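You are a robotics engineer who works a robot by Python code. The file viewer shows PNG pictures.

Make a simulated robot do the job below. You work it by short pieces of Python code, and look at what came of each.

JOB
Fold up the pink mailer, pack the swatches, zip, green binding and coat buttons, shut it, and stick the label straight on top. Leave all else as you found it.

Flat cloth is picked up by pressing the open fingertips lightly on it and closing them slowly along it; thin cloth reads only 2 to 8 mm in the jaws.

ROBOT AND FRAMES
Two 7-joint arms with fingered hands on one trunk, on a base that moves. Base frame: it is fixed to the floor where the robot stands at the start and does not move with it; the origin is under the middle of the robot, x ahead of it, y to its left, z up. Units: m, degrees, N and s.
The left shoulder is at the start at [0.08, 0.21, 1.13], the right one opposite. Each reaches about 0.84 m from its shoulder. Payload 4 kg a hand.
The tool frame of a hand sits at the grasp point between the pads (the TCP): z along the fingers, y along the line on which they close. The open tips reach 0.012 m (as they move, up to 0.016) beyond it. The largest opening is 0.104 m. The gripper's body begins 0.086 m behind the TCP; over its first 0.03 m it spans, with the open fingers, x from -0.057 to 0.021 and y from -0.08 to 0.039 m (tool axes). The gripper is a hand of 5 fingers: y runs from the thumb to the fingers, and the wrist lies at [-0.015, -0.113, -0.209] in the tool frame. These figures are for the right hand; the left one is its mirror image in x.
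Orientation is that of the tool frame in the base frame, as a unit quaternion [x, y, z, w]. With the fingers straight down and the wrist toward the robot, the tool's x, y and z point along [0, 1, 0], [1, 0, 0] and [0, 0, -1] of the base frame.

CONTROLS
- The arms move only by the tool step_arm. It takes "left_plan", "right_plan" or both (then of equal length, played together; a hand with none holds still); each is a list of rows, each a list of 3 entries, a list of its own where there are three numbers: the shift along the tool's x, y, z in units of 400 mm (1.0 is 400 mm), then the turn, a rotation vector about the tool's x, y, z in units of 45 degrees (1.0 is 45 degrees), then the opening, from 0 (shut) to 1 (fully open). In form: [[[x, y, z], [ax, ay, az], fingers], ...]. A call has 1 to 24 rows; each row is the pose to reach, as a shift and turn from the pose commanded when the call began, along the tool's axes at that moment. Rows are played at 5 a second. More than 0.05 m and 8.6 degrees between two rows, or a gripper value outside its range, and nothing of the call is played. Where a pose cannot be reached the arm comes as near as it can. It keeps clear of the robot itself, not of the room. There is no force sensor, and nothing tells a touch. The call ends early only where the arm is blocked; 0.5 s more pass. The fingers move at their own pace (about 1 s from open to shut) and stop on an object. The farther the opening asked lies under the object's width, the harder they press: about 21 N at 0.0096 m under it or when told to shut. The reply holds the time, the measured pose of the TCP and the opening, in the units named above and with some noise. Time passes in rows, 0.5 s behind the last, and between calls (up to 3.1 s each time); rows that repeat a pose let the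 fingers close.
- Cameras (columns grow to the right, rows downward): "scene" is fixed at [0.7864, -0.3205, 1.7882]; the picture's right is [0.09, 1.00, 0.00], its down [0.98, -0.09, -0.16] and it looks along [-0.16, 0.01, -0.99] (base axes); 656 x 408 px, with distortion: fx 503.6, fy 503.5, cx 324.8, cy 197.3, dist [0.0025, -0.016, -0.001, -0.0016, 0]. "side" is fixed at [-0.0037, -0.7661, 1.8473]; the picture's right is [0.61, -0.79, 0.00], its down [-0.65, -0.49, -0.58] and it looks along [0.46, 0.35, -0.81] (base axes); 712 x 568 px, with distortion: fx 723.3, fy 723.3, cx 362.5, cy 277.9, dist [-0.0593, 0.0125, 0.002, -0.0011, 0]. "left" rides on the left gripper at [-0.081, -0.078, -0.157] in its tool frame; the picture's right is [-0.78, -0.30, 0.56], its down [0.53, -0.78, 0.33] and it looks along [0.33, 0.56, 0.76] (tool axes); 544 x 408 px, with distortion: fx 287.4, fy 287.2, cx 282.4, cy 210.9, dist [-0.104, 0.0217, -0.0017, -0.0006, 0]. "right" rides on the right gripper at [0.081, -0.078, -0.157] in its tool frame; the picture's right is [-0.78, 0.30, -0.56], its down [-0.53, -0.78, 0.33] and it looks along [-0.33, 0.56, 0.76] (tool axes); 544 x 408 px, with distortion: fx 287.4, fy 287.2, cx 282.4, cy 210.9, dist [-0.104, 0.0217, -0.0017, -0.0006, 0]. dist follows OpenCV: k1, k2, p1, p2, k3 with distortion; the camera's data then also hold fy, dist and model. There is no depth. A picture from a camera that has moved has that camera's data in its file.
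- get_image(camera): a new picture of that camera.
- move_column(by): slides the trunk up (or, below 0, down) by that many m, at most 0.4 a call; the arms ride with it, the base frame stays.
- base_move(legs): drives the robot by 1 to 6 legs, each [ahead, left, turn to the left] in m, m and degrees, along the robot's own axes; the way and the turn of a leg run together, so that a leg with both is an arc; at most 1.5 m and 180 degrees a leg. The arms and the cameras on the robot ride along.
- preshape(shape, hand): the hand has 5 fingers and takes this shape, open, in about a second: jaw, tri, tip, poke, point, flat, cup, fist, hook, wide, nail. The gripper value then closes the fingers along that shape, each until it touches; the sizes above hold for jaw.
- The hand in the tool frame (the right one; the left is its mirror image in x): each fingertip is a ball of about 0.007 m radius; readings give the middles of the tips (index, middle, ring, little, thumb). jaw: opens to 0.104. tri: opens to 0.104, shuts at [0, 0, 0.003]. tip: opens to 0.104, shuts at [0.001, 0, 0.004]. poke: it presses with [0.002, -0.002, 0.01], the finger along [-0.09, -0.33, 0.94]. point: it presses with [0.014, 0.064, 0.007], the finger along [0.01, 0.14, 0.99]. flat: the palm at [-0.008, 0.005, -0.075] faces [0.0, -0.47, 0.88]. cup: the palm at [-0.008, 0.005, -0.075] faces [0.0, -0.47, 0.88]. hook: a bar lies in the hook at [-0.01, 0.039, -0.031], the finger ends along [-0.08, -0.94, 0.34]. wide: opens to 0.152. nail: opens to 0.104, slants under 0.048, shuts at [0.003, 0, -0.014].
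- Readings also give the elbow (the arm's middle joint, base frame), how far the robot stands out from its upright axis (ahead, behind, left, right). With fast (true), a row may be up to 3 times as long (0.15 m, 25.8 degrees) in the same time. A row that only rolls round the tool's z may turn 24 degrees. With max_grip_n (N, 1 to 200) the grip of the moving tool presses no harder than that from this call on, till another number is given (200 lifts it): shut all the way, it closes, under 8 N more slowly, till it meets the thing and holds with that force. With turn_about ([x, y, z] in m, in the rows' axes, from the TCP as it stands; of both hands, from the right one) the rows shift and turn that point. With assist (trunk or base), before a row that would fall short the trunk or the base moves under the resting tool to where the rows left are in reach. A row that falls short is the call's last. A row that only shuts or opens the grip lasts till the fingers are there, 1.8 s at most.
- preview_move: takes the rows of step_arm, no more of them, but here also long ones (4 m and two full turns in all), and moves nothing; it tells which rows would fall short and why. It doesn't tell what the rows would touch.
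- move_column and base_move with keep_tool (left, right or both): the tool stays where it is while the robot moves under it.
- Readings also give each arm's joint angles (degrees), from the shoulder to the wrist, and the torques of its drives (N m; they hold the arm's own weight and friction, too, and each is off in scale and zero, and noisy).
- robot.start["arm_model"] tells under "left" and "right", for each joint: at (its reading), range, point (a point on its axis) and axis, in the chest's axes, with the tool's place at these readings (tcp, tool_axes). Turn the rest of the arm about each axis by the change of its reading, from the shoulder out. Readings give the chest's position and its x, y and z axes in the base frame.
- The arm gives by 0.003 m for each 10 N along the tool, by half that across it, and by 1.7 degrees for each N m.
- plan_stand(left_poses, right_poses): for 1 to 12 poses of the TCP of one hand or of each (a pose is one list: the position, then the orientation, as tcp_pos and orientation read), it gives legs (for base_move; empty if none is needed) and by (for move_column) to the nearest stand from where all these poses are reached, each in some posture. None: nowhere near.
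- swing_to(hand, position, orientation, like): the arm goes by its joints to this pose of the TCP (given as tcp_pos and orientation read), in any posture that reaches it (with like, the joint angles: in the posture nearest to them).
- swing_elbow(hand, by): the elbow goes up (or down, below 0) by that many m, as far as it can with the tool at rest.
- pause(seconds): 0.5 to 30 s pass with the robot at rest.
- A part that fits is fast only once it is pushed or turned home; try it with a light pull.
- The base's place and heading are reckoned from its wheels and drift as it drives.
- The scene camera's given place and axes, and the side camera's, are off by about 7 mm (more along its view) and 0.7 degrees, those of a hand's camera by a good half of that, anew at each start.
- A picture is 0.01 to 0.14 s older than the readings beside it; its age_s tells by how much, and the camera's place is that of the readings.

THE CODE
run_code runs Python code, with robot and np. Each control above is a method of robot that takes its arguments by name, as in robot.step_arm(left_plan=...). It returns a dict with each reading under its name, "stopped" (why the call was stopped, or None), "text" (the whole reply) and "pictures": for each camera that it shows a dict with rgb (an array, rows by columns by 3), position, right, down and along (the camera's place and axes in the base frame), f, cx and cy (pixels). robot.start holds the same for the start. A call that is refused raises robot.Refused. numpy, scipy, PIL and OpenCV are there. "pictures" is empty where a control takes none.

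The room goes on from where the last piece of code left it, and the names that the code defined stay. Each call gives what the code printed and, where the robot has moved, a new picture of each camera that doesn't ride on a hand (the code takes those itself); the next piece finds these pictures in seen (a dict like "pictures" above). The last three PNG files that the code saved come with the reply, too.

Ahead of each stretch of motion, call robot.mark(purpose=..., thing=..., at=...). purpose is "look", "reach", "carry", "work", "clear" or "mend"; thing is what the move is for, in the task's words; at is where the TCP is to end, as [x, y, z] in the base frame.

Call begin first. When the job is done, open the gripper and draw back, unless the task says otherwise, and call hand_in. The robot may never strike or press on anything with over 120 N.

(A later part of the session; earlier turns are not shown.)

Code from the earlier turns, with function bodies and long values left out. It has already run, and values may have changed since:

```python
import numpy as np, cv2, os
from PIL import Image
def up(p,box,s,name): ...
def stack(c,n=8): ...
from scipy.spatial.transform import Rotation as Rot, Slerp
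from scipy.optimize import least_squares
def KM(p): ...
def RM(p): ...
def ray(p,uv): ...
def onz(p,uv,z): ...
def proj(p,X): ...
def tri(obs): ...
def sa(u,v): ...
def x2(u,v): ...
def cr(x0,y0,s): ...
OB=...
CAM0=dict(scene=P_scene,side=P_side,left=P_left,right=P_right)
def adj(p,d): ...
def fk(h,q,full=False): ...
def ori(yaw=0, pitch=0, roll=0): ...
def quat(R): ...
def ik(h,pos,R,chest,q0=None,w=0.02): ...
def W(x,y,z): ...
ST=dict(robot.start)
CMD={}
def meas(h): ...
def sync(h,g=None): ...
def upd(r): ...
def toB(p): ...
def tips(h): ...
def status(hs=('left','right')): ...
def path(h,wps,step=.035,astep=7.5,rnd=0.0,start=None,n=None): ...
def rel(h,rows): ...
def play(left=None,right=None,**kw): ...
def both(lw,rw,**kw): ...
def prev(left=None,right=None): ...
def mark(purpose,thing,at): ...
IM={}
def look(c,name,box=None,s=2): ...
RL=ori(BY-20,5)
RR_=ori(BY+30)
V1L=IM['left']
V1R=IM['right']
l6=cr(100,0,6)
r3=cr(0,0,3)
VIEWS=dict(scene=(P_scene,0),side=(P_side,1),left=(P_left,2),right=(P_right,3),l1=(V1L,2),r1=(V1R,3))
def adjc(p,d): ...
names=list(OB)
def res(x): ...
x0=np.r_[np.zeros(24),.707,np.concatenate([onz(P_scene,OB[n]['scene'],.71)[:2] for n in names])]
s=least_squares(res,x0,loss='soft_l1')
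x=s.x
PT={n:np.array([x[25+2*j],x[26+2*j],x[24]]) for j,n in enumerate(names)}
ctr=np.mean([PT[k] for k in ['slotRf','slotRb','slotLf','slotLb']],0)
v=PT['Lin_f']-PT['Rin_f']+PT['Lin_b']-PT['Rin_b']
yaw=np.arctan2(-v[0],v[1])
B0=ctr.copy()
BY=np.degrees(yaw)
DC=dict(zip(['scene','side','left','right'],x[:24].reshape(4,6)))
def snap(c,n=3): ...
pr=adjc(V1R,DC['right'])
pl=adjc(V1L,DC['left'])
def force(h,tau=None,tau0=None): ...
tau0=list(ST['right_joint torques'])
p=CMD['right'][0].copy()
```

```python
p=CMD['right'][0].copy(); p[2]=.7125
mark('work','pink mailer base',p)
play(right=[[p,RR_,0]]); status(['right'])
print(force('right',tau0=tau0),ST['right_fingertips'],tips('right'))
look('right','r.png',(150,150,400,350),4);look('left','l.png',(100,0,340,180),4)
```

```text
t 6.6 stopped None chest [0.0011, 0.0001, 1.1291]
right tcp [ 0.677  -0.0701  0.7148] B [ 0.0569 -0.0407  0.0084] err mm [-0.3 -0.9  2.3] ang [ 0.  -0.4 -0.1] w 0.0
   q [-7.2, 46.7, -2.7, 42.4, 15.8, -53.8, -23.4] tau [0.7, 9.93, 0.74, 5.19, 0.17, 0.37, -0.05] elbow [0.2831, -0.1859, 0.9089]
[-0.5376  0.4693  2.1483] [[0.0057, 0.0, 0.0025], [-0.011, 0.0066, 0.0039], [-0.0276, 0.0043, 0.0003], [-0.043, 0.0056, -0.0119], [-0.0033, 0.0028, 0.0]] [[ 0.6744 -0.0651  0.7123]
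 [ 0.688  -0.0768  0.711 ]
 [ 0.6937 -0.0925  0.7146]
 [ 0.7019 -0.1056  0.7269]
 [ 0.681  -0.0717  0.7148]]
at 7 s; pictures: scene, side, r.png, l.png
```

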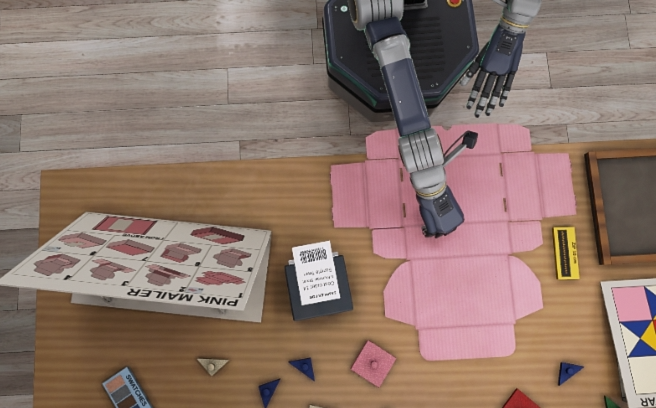

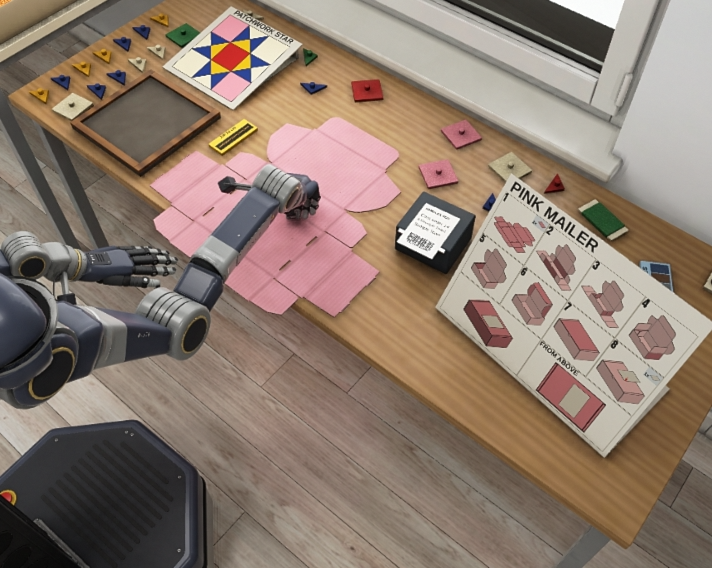

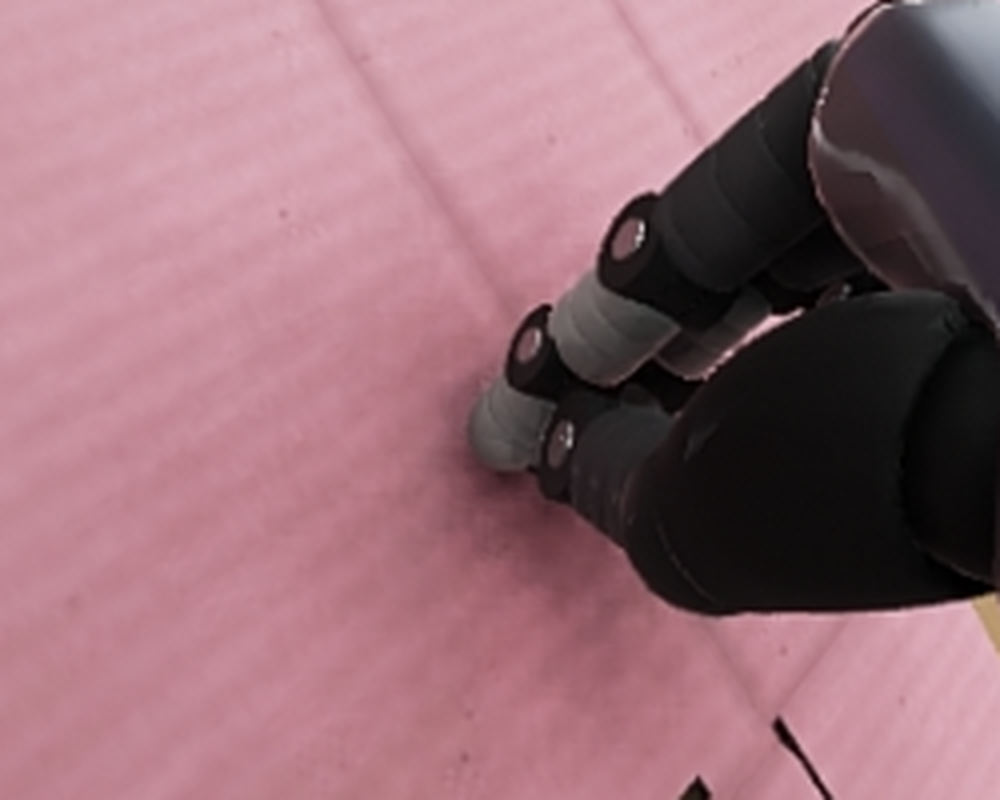

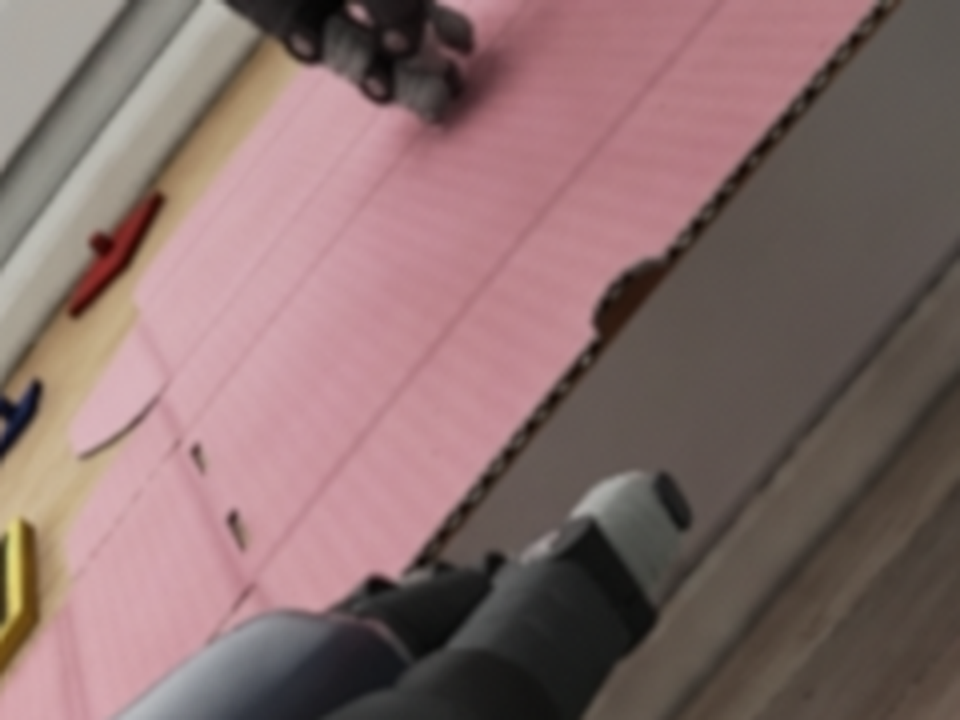

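```python
B0[2]=.7045
tipL=np.array([.0106,.104,-.018])
def fw(th,rho=.05,y=.06,off=.0085):
    t=np.radians(th); return W(-.076-rho*np.cos(t)-off*np.sin(t),y,-.0015+rho*np.sin(t)-off*np.cos(t))
T=lambda p,R=None,t=None:(p-(RL if R is None else R)@(tipL if t is None else t),RL if R is None else R,None)
mark('work','pink mailer front wall',T(fw(120))[0])
rows=path('left',[T(W(-.155,.068,-.026)),T(W(-.126,.06,-.024))]+[T(fw(a)) for a in range(10,121,10)],step=.011,rnd=.6)
print(len(rows)); play(left=rows); status()
print([toB(t) for t in tips('left')])
look('left','l.png');look('right','r.png')
```

```text
16
t 10.4 stopped None chest [0.001, 0.0002, 1.1291]
left tcp [0.466  0.0621 0.7209] B [-0.1587  0.0839  0.0164] err mm [-0.9 -1.1 -2.7] ang [-0.1 -0.2 -0.1] w 0.0
   q [-1.9, 3.0, -16.0, 101.2, 3.9, -62.1, -4.5] tau [-0.12, 8.73, 0.18, 7.7, -0.03, 1.91, 0.07] elbow [0.0778, 0.2146, 0.8293]
right tcp [ 0.6809 -0.0703  0.7232] B [ 0.0608 -0.0407  0.0187] err mm [ 3.6 -1.1 10.7] ang [ 0.5 -1.2 -0.3] w 0.0
   q [-7.2, 47.2, -2.6, 42.8, 15.9, -53.9, -23.3] tau [-0.55, 4.0, -0.71, 0.8, -0.19, -1.64, -0.19] elbow [0.2866, -0.1836, 0.911]
[array([-0.0765,  0.0415,  0.0459]), array([-0.0572,  0.059 ,  0.0446]), array([-0.0592,  0.0818,  0.048 ]), array([-0.074 ,  0.112 ,  0.0559]), array([-0.1236,  0.0274,  0.0684])]
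at 10 s; pictures: scene, side, l.png, r.png
```

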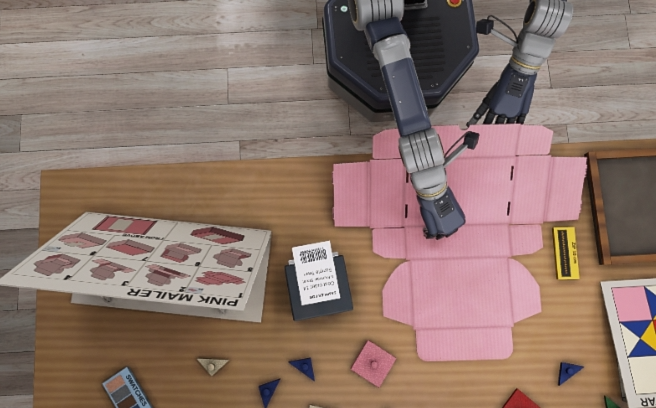

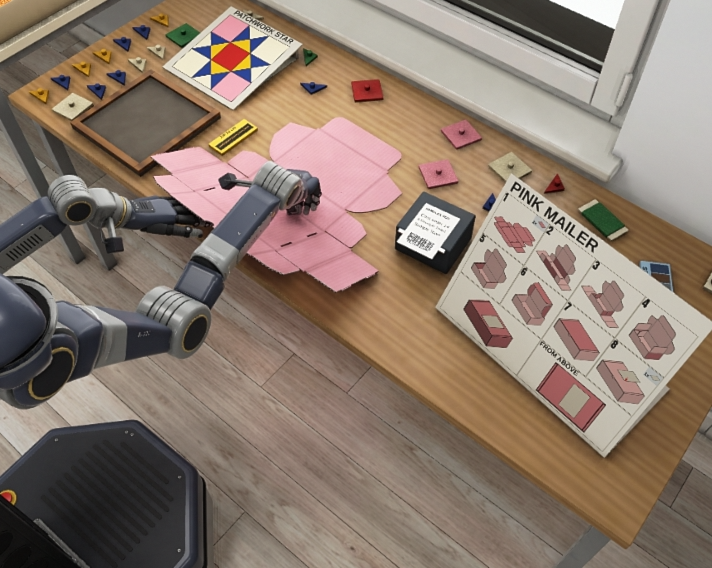

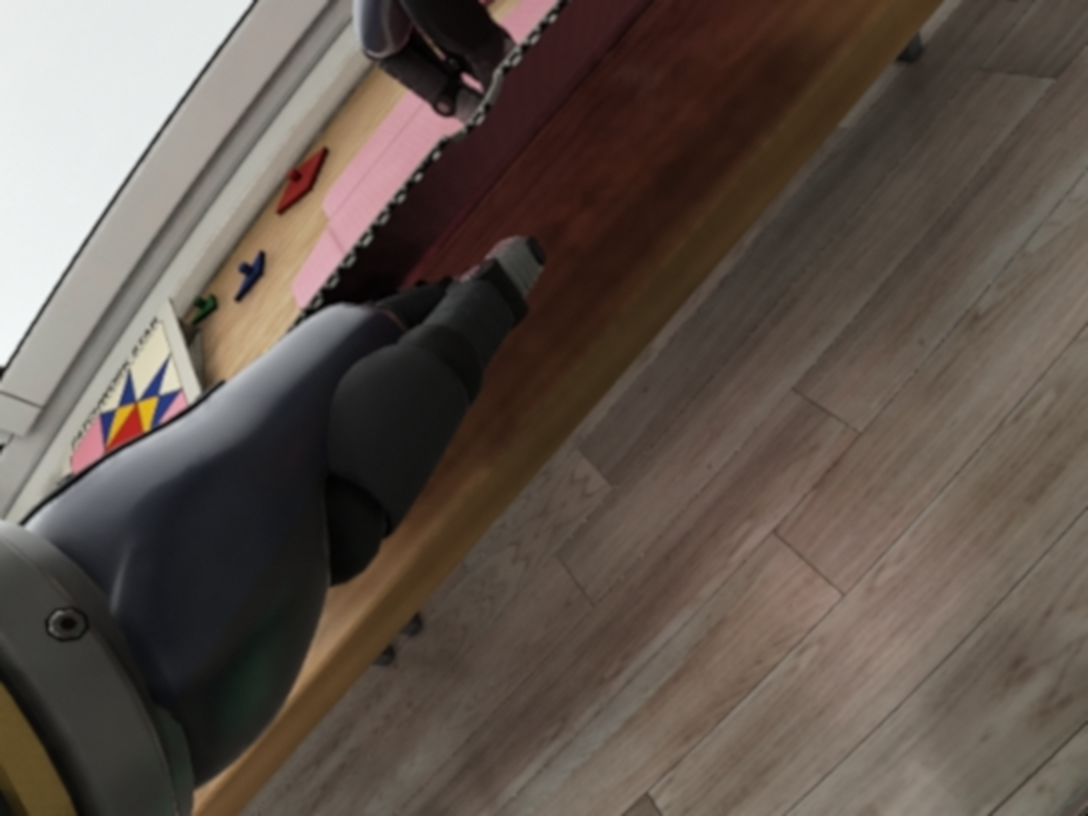

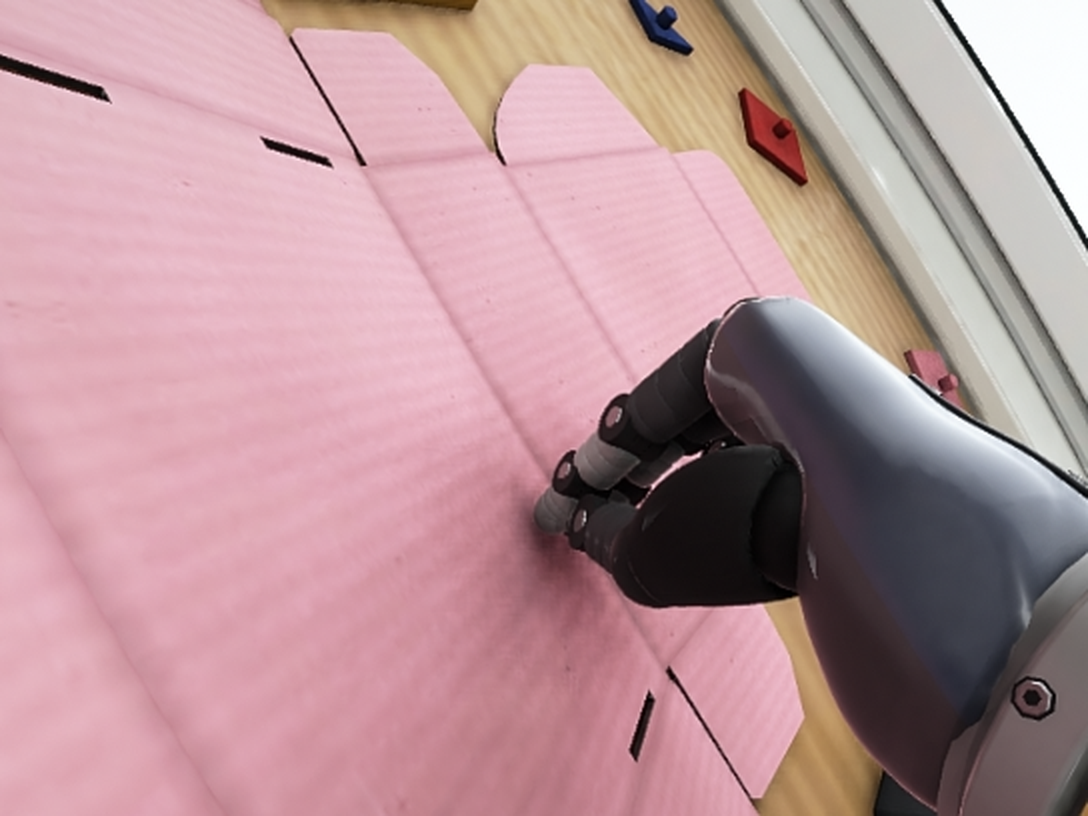

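```python
pr=adjc(V1R,DC['right'])
for n,uv in dict(sidecr=(200,361),sidecr2=(450,303),rib1=(100,118),rib2=(100,101),earcr=(600,293),backcr=(650,520),lidcr=(800,432),flapcr=(1030,355),wingcr=(850,266),frontcr=(100,965),slotin=(400,357),slotout=(395,340),earcham=(620,165),earbot=(415,120),wing1=(755,135),wing2=(718,185),wing3=(704,240),outb=(392,102),inb=(374,101)).items():
    print(n,toB(onz(pr,r3(*uv),.7064))[:2])
TH=.0028
ANG0=dict(front=0,back=0,lid=0,flap=0,wingL=0,wingR=0,efL=0,efR=0,ebL=0,ebR=0,outL=0,outR=0,ribL=0,ribR=0,inL=0,inR=0)
def hingeT(p,ax,a):
    R=Rot.from_rotvec(np.array(ax,float)*np.radians(a)).as_matrix(); T=np.eye(4);T[:3,:3]=R;T[:3,3]=np.array(p)-R@np.array(p); return T
def panels(a,pose):
    T0=np.eye(4);T0[:3,:3]=Rot.from_euler('xyz',pose[3:6],degrees=True).as_matrix();T0[:3,3]=pose[:3]
    hz=-TH/2;T={'base':T0};P={}
    P['base']=[(-.076,-.117),(.076,-.117),(.076,.117),(-.076,.117)]
    T['front']=T0@hingeT((-.076,0,hz),(0,1,0),a['front']);P['front']=[(-.076,-.1133),(-.145,-.1133),(-.145,-.012),(-.134,0),(-.145,.012),(-.145,.1133),(-.076,.1133)]
    T['back']=T0@hingeT((.076,0,hz),(0,-1,0),a['back']);P['back']=[(.076,-.1133),(.147,-.1133),(.147,.1133),(.076,.1133)]
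    T['lid']=T['back']@hingeT((.147,0,hz),(0,-1,0),a['lid']);P['lid']=[(.147,-.104),(.29,-.104),(.29,.104),(.147,.104)]
    T['flap']=T['lid']@hingeT((.29,0,hz),(0,-1,0),a['flap']);P['flap']=[(.29,-.099),(.34,-.099),(.351,-.094),(.356,-.083),(.356,.083),(.351,.094),(.34,.099),(.29,.099)]
    for s,k in((1,'L'),(-1,'R')):
        M=lambda L:[(x,s*y) for x,y in L]
        T['ef'+k]=T['front']@hingeT((0,s*.1133,hz),(s,0,0),a['ef'+k]);P['ef'+k]=M([(-.078,.1133),(-.078,.1823),(-.127,.1823),(-.142,.16),(-.143,.1133)])
        T['eb'+k]=T['back']@hingeT((0,s*.1133,hz),(s,0,0),a['eb'+k]);P['eb'+k]=M([(.078,.1133),(.078,.1823),(.127,.1823),(.142,.16),(.143,.1133)])
        T['wing'+k]=T['lid']@hingeT((0,s*.104,hz),(s,0,0),a['wing'+k]);P['wing'+k]=M([(.148,.104),(.156,.124),(.177,.147),(.208,.166),(.261,.166),(.284,.104)])
        T['out'+k]=T0@hingeT((0,s*.117,hz),(s,0,0),a['out'+k]);P['out'+k]=M([(-.0755,.117),(-.0755,.187),(.0755,.187),(.0755,.117)])
        T['rib'+k]=T['out'+k]@hingeT((0,s*.1865,hz),(s,0,0),a['rib'+k]);P['rib'+k]=M([(-.068,.1865),(-.068,.194),(.068,.194),(.068,.1865)])
        T['in'+k]=T['rib'+k]@hingeT((0,s*.194,hz),(s,0,0),a['in'+k]);P['in'+k]=M([(-.0678,.194),(-.0678,.262),(.0678,.262),(.0678,.194)])
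        for j,xx in enumerate((-.039,.039)):
            T[f'slot{k}{j}']=T0;P[f'slot{k}{j}']=M([(xx-.0155,.107),(xx+.0155,.107),(xx+.0155,.1118),(xx-.0155,.1118)])
    return T,P
def mp(T,k,x,y,z=0): return (T[k]@[x,y,z,1])[:3]
def overlay(p,a,pose,name,box=None,s=3,extra=None,only=None):
    h,w=p['rgb'].shape[:2]; box=box or (0,0,w,h)
    im=Image.fromarray(p['rgb']).crop(box); im=np.array(im.resize((im.width*s,im.height*s),Image.LANCZOS))
    T,P=panels(a,pose)
    for k,poly in P.items():
        if only and not any(k.startswith(o) for o in only): continue
        X=np.array([mp(T,k,*q) for q in poly]); X=np.concatenate([np.linspace(X[i],X[(i+1)%len(X)],8) for i in range(len(X))])
        c=(X-p['position'])@RM(p); ok=(c[:,2]>.03)&(np.hypot(c[:,0],c[:,1])<1.6*c[:,2])
        uv=(proj(p,X)-box[:2]+.5)*s-.5
        for i in range(len(X)-1):
            if ok[i] and ok[i+1]: cv2.line(im,tuple(int(v*16) for v in uv[i]),tuple(int(v*16) for v in uv[i+1]),(0,255,255),1,cv2.LINE_AA,4)
    if extra is not None:
        for u in (proj(p,extra)-box[:2]+.5)*s-.5: cv2.circle(im,(int(u[0]),int(u[1])),3,(255,255,0),-1)
    Image.fromarray(im).save(name)
look('scene','a.png',(300,80,620,380),4); look('side','b.png',(120,100,420,320),4)
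```

```text
sidecr [-0.0042  0.1175]
sidecr2 [0.0589 0.119 ]
rib1 [0.0024 0.1866]
rib2 [0.0044 0.1916]
earcr [0.1043 0.1129]
backcr [0.0775 0.0425]
lidcr [0.1447 0.0505]
flapcr [0.2901 0.047 ]
wingcr [0.2144 0.1048]
frontcr [-0.0728  0.0081]
slotin [0.0386 0.1068]
slotout [0.0398 0.1117]
earcham [0.1395 0.1577]
earbot [0.0795 0.1799]
wing1 [0.2086 0.1668]
wing2 [0.1752 0.1461]
wing3 [0.1542 0.125 ]
outb [0.0759 0.1868]
inb [0.0708 0.1875]
at 10 s; pictures: a.png, b.png
```

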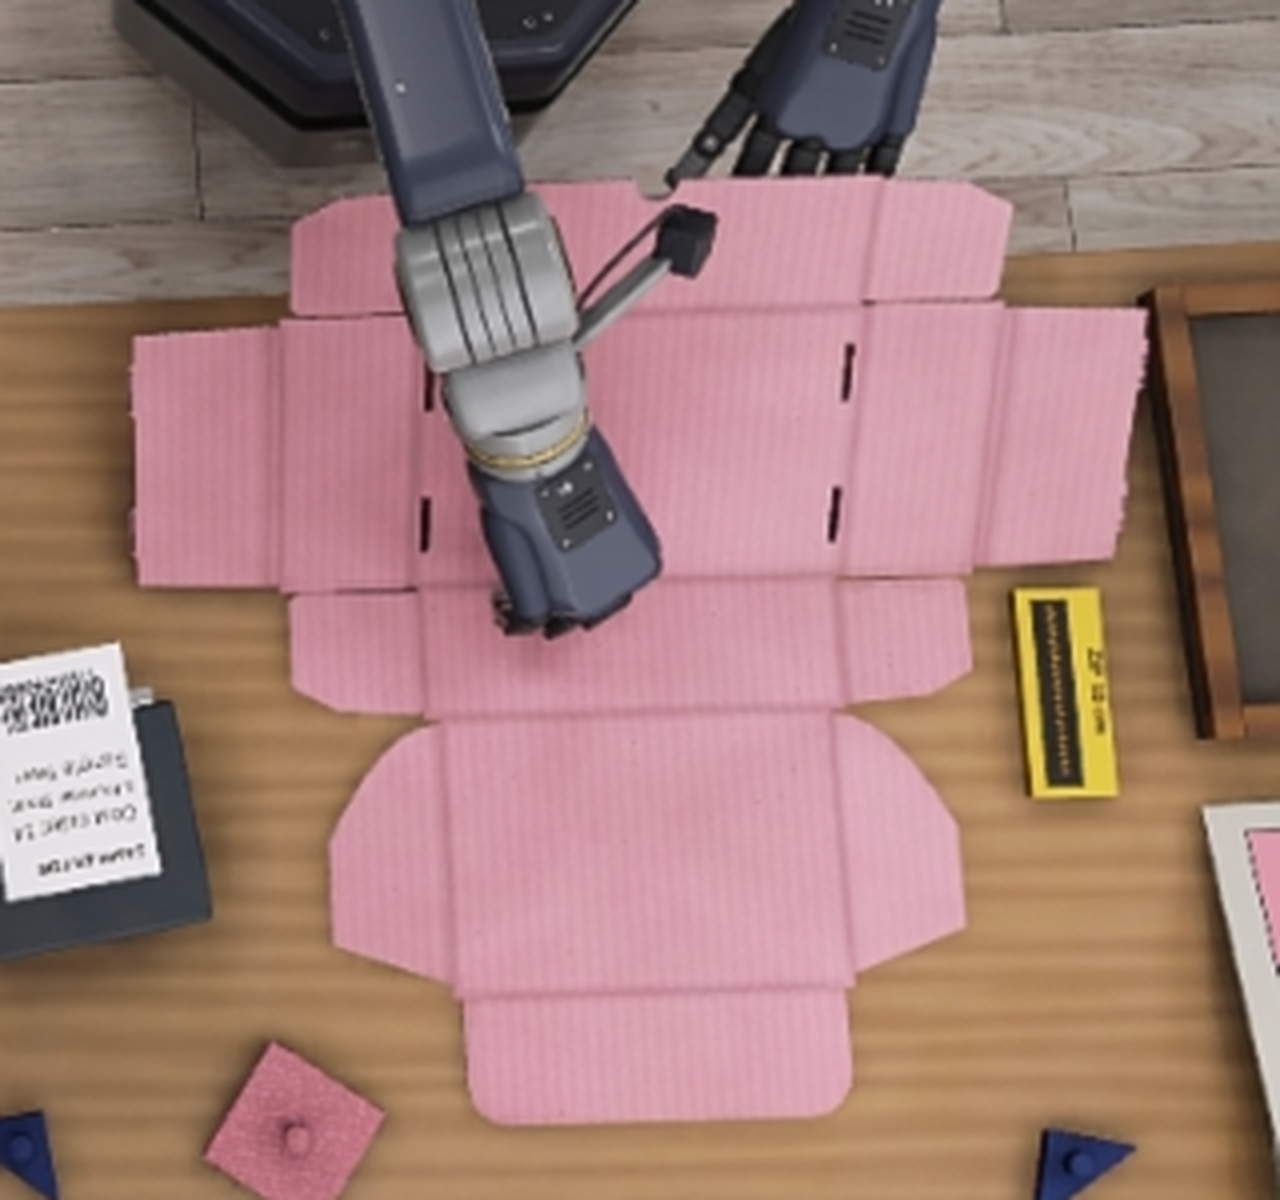

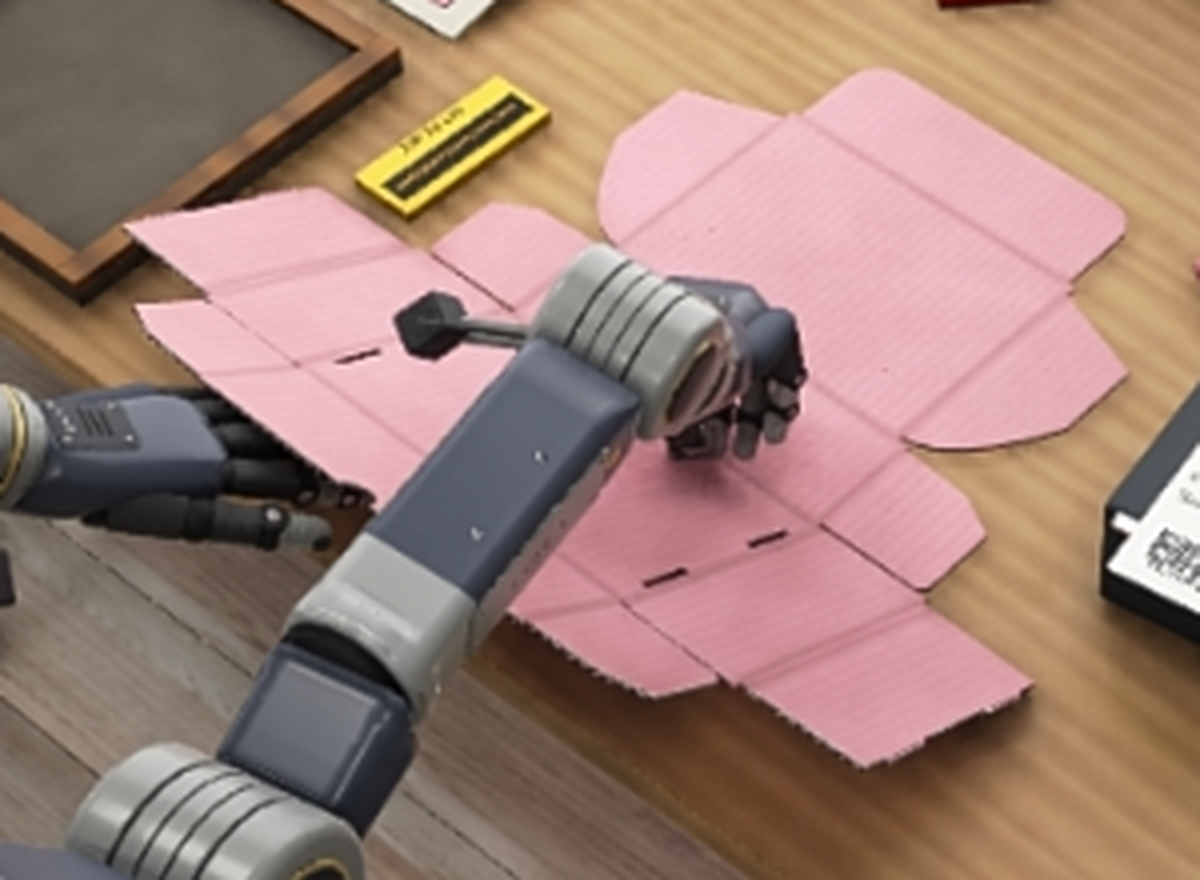

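```python
def fit(obs,a0,pose0,free,freepose=(0,1,2,3,4,5),pw=.02):
    def unp(x):
        a=dict(a0);pose=np.array(pose0,float)
        for i,k in enumerate(free): a[k]=x[i]
        for i,j in enumerate(freepose): pose[j]=x[len(free)+i]/(1000 if j<3 else 1)
        return a,pose
    x0=np.array([a0[k] for k in free]+[pose0[j]*(1000 if j<3 else 1) for j in freepose],float)
    def f(x):
        a,pose=unp(x);T,P=panels(a,pose)
        return np.r_[np.concatenate([proj(p,mp(T,*m))[0]-uv for p,uv,m in obs]),pw*(x-x0)]
    s=least_squares(f,x0,loss='soft_l1'); a,pose=unp(s.x)
    print({k:round(a[k],1) for k in free},pose,'res',np.abs(s.fun[:2*len(obs)].reshape(-1,2)).max(1).round(1))
    return a,pose
POSE=np.r_[B0,0,0,BY]; POSE[2]=.7055
sc=cr(300,80,4);sd=cr(120,100,4);S=IM['scene'];D=IM['side'];Rr=IM['right']
obs=[(S,sc(133,337),('inR',-.0678,-.262)),(S,sc(139,585),('inR',.0678,-.262)),(S,sc(1149,310),('inL',-.0678,.262)),(S,sc(1115,556),('inL',.0678,.262)),
(S,sc(1013,205),('efL',-.127,.1823)),(S,sc(292,226),('efR',-.127,-.1823)),(S,sc(881,174),('front',-.145,.1133)),(S,sc(848,372),('base',-.039,.1094)),(S,sc(834,514),('base',.039,.1094)),(S,sc(426,524),('base',.039,-.1094)),
(S,sc(967,926),('wingL',.261,.166)),(S,sc(333,944),('wingR',.261,-.166)),(S,sc(973,668),('ebL',.127,.1823)),(S,sc(290,686),('ebR',.127,-.1823)),
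(D,sd(123,227),('inL',-.0678,.262)),(D,sd(868,767),('inR',-.0678,-.262)),(D,sd(1034,686),('inR',.0678,-.262)),(D,sd(134,305),('efL',-.127,.1823)),(D,sd(652,695),('efR',-.127,-.1823)),
(D,sd(358,356),('base',-.039,.1094)),(D,sd(665,577),('base',-.039,-.1094)),(D,sd(768,540),('base',.039,-.1094)),(D,sd(1129,374),('wingR',.261,-.166)),(D,sd(686,90),('wingL',.261,.166)),(D,sd(986,536),('ebR',.127,-.1823)),
(Rr,x2(297,152),('base',.039,.1094)),(Rr,x2(642,726),('base',.039,-.1094)),(Rr,x2(389,32),('ebL',.127,.1823)),(Rr,x2(804,717),('ebR',.127,-.1823)),(Rr,x2(589,67),('wingL',.261,.166))]
A,POSE1=fit(obs,ANG0,POSE,['front','back','lid','inL','inR','outL','outR'])
print('F right',force('right',tau0=tau0))
overlay(IM['left'],A,POSE1,'l.png',s=2,extra=tips('left'))
```

```text
{'front': np.float64(9.5), 'back': np.float64(27.9), 'lid': np.float64(-1.1), 'inL': np.float64(-1.1), 'inR': np.float64(-1.1), 'outL': np.float64(1.0), 'outR': np.float64(0.9)} [ 0.6327 -0.0259  0.7399 -0.0329 26.9063 -3.6155] res [0.3 0.7 0.6 0.6 0.1 0.8 0.3 0.2 0.3 0.4 0.5 0.5 0.2 0.3 0.5 0.9 0.5 0.  1.2 0.3 0.3 0.1 0.2 1.2 0.3 0.7 1.6 0.2 0.2 0.2]
F right [ 3.4061 -0.7276 10.0811]
at 10 s; pictures: l.png
```

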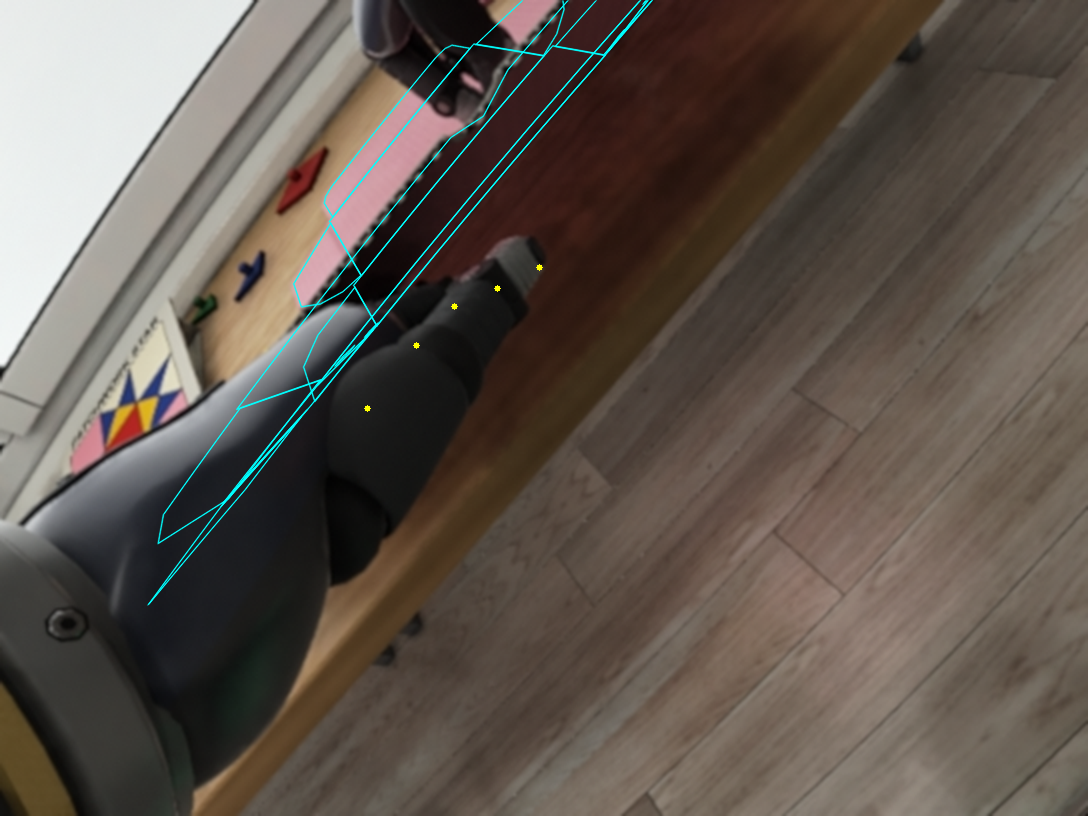

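```python
def bt(th,rho=.145,y=.06,off=.012):
    t=np.radians(th); return W(.079-rho*np.cos(t)-off*np.sin(t),y,rho*np.sin(t)-off*np.cos(t))
mark('work','pink mailer back crease',T(bt(42))[0])
pr_=CMD['right'][0]+[.014,0,0]
l,r_=both([T(bt(30)),T(bt(36)),T(bt(42))],[(pr_,)],step=.012)
play(l,r_); status(); print('F right',force('right',tau0=tau0))
look('scene','a.png',(300,80,620,380),4); look('side','b.png',(120,100,420,320),4);look('right','r.png')
```

```text
t 11.8 stopped None chest [0.0035, -0.0004, 1.1296]
left tcp [0.4887 0.0629 0.766 ] B [-0.136   0.0855  0.0615] err mm [0.3 0.4 0.4] ang [ 0.1  0.4 -0.1] w 0.0
   q [-2.2, 10.8, -15.7, 102.2, 5.6, -70.9, -3.3] tau [-0.36, 8.97, 0.31, 8.03, 0.07, 1.72, 0.02] elbow [0.1169, 0.2118, 0.8326]
right tcp [ 0.694  -0.0707  0.7207] B [ 0.0739 -0.0407  0.0162] err mm [ 2.7 -1.5  8.2] ang [ 0.3 -0.8 -0.3] w 0.0
   q [-7.2, 50.6, -2.4, 36.5, 16.5, -51.5, -24.5] tau [-1.09, 6.0, -0.64, 2.63, 0.03, -0.99, -0.02] elbow [0.2974, -0.1821, 0.9255]
F right [ 3.5359 -1.4508  6.2487]
at 12 s; pictures: scene, side, a.png, b.png, r.png
```

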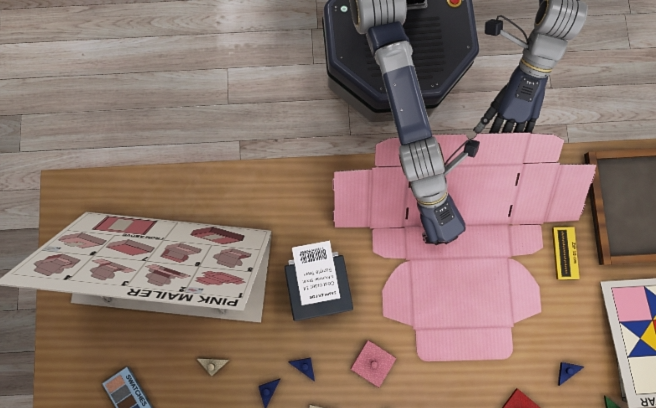

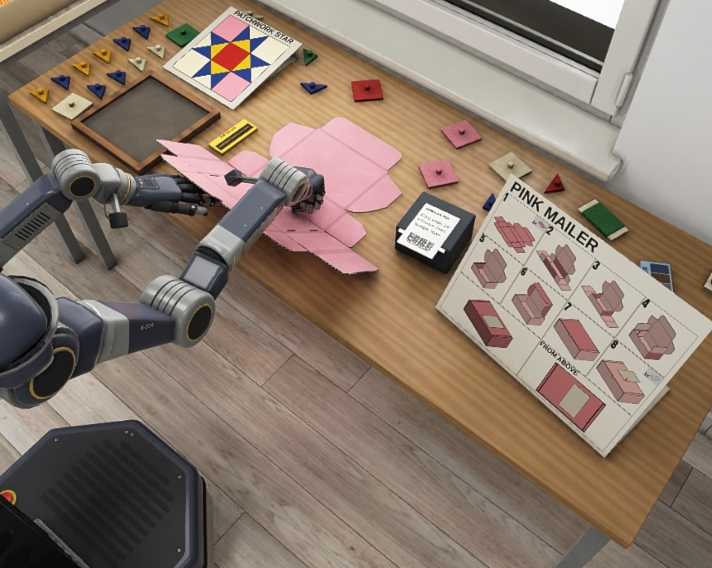

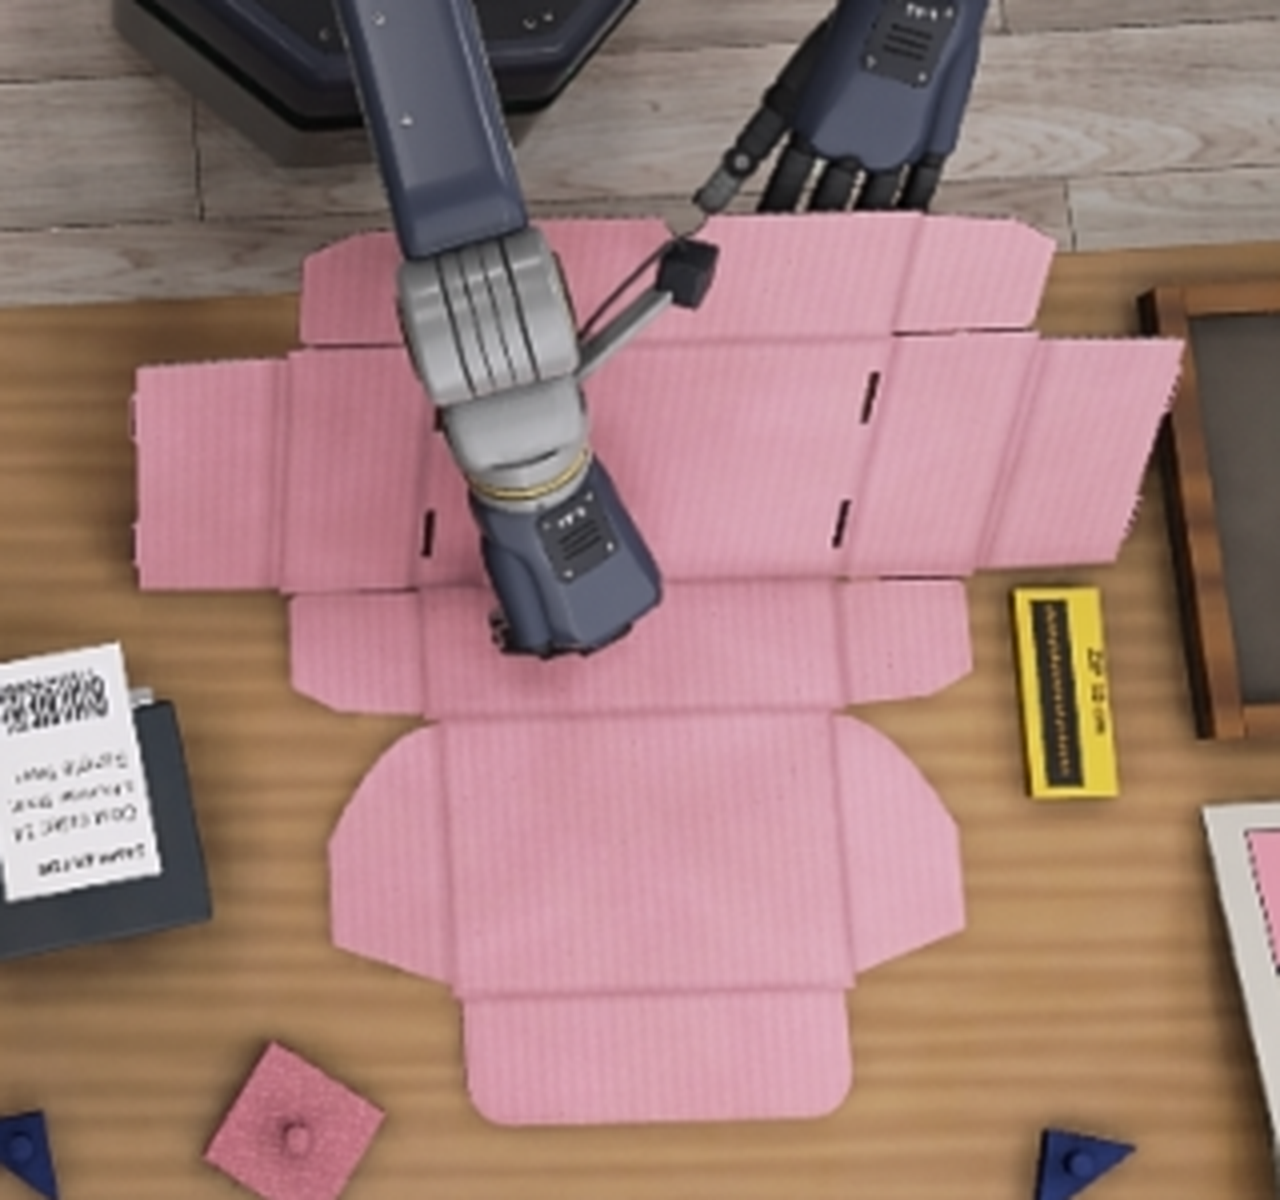

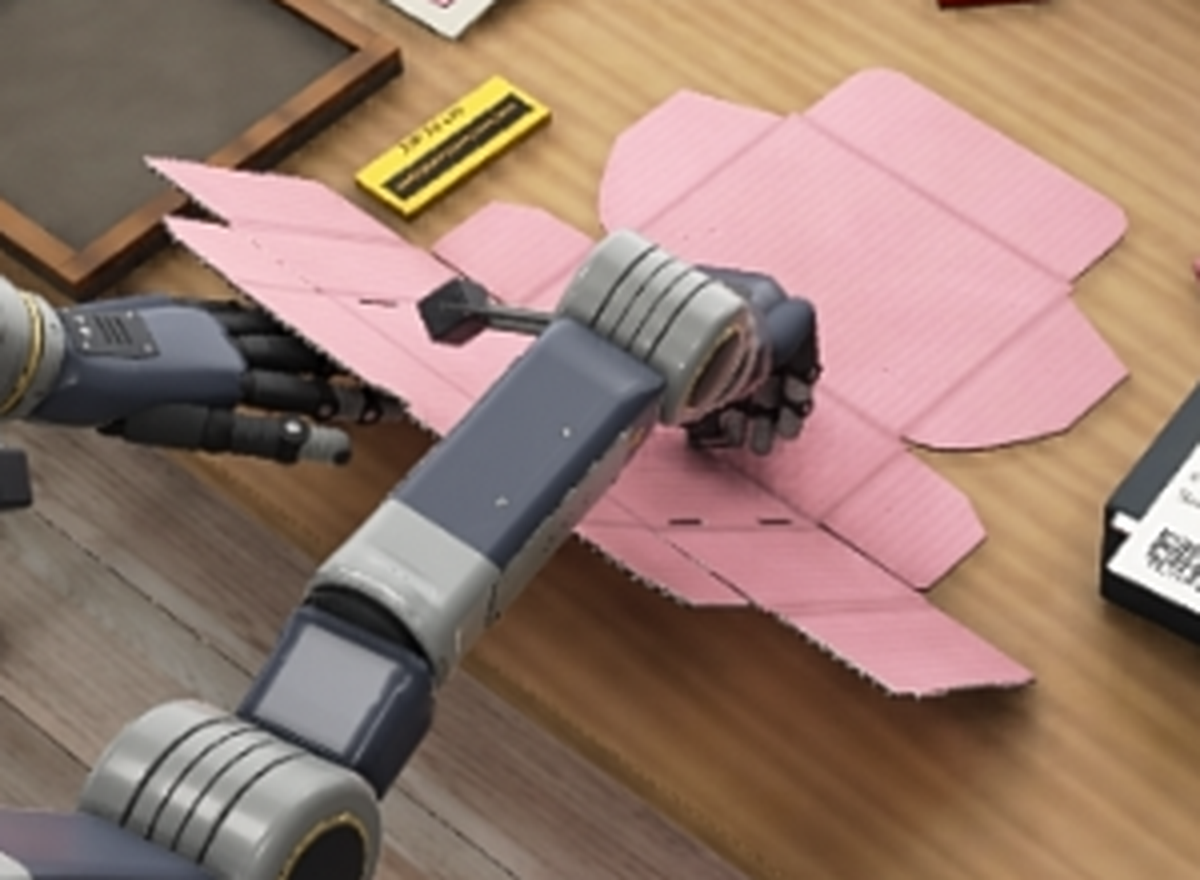

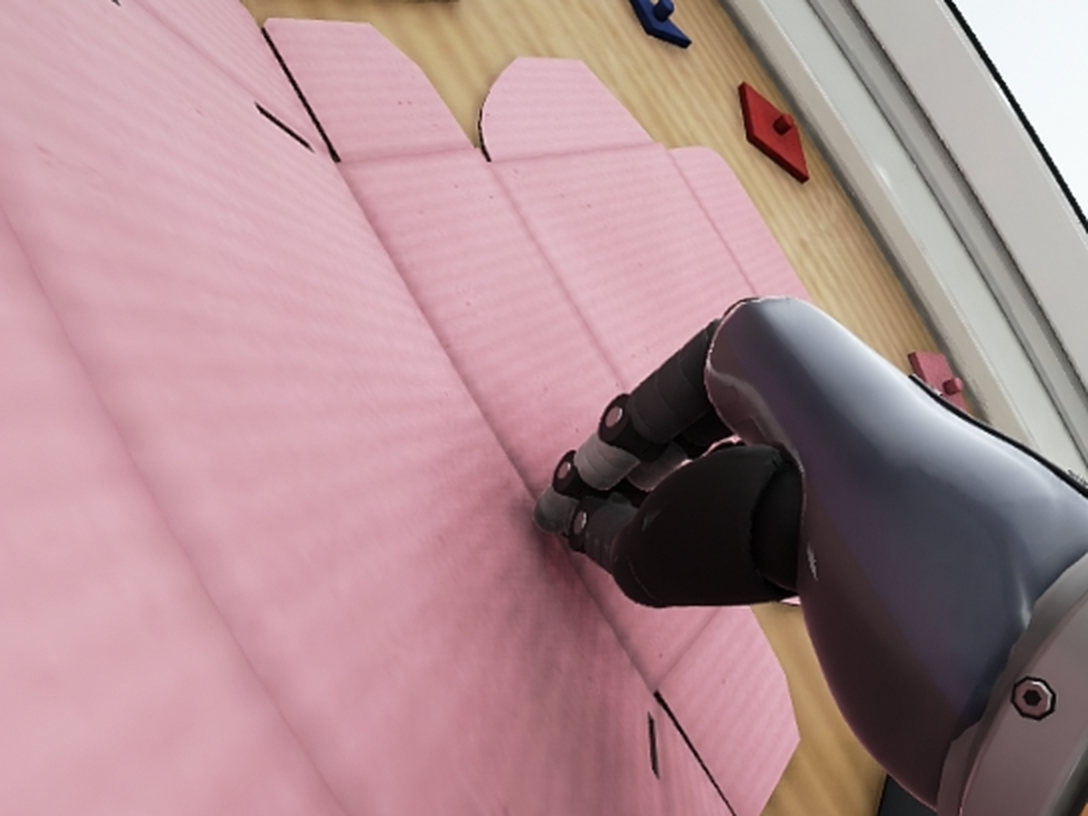

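```python
mark('work','pink mailer front wall',T(W(-.126,.06,-.024))[0])
play(left=path('left',[T(W(-.11,.06,.035)),T(W(-.126,.06,-.024))],step=.022,rnd=.8)); status(); print('F right',force('right',tau0=tau0))
look('scene','a.png',(300,80,620,380),4); look('side','b.png',(120,100,420,320),4);look('left','l.png')
```

```text
t 13.7 stopped None chest [0.003, -0.0003, 1.1297]
left tcp [0.401  0.0651 0.6538] B [-0.2237  0.0846 -0.0507] err mm [ 1.7 -0.6  0.3] ang [-0.1 -0.  -0.1] w 0.0
   q [-2.7, -12.6, -15.3, 100.5, 0.8, -46.3, -6.2] tau [-0.27, 3.67, -0.47, 6.9, 0.1, 0.97, 0.07] elbow [-0.0044, 0.2189, 0.8403]
right tcp [ 0.6913 -0.0702  0.7167] B [ 0.0712 -0.0403  0.0122] err mm [-0.  -1.   4.2] ang [-0.  -0.5 -0.1] w 0.0
   q [-7.3, 50.4, -2.5, 36.3, 16.4, -51.4, -24.6] tau [0.17, 9.12, 0.42, 4.74, 0.13, 0.06, 0.02] elbow [0.2976, -0.1821, 0.9264]
F right [ 0.8701 -0.0113  2.565 ]
at 21 s; pictures: scene, side, a.png, b.png, l.png
```

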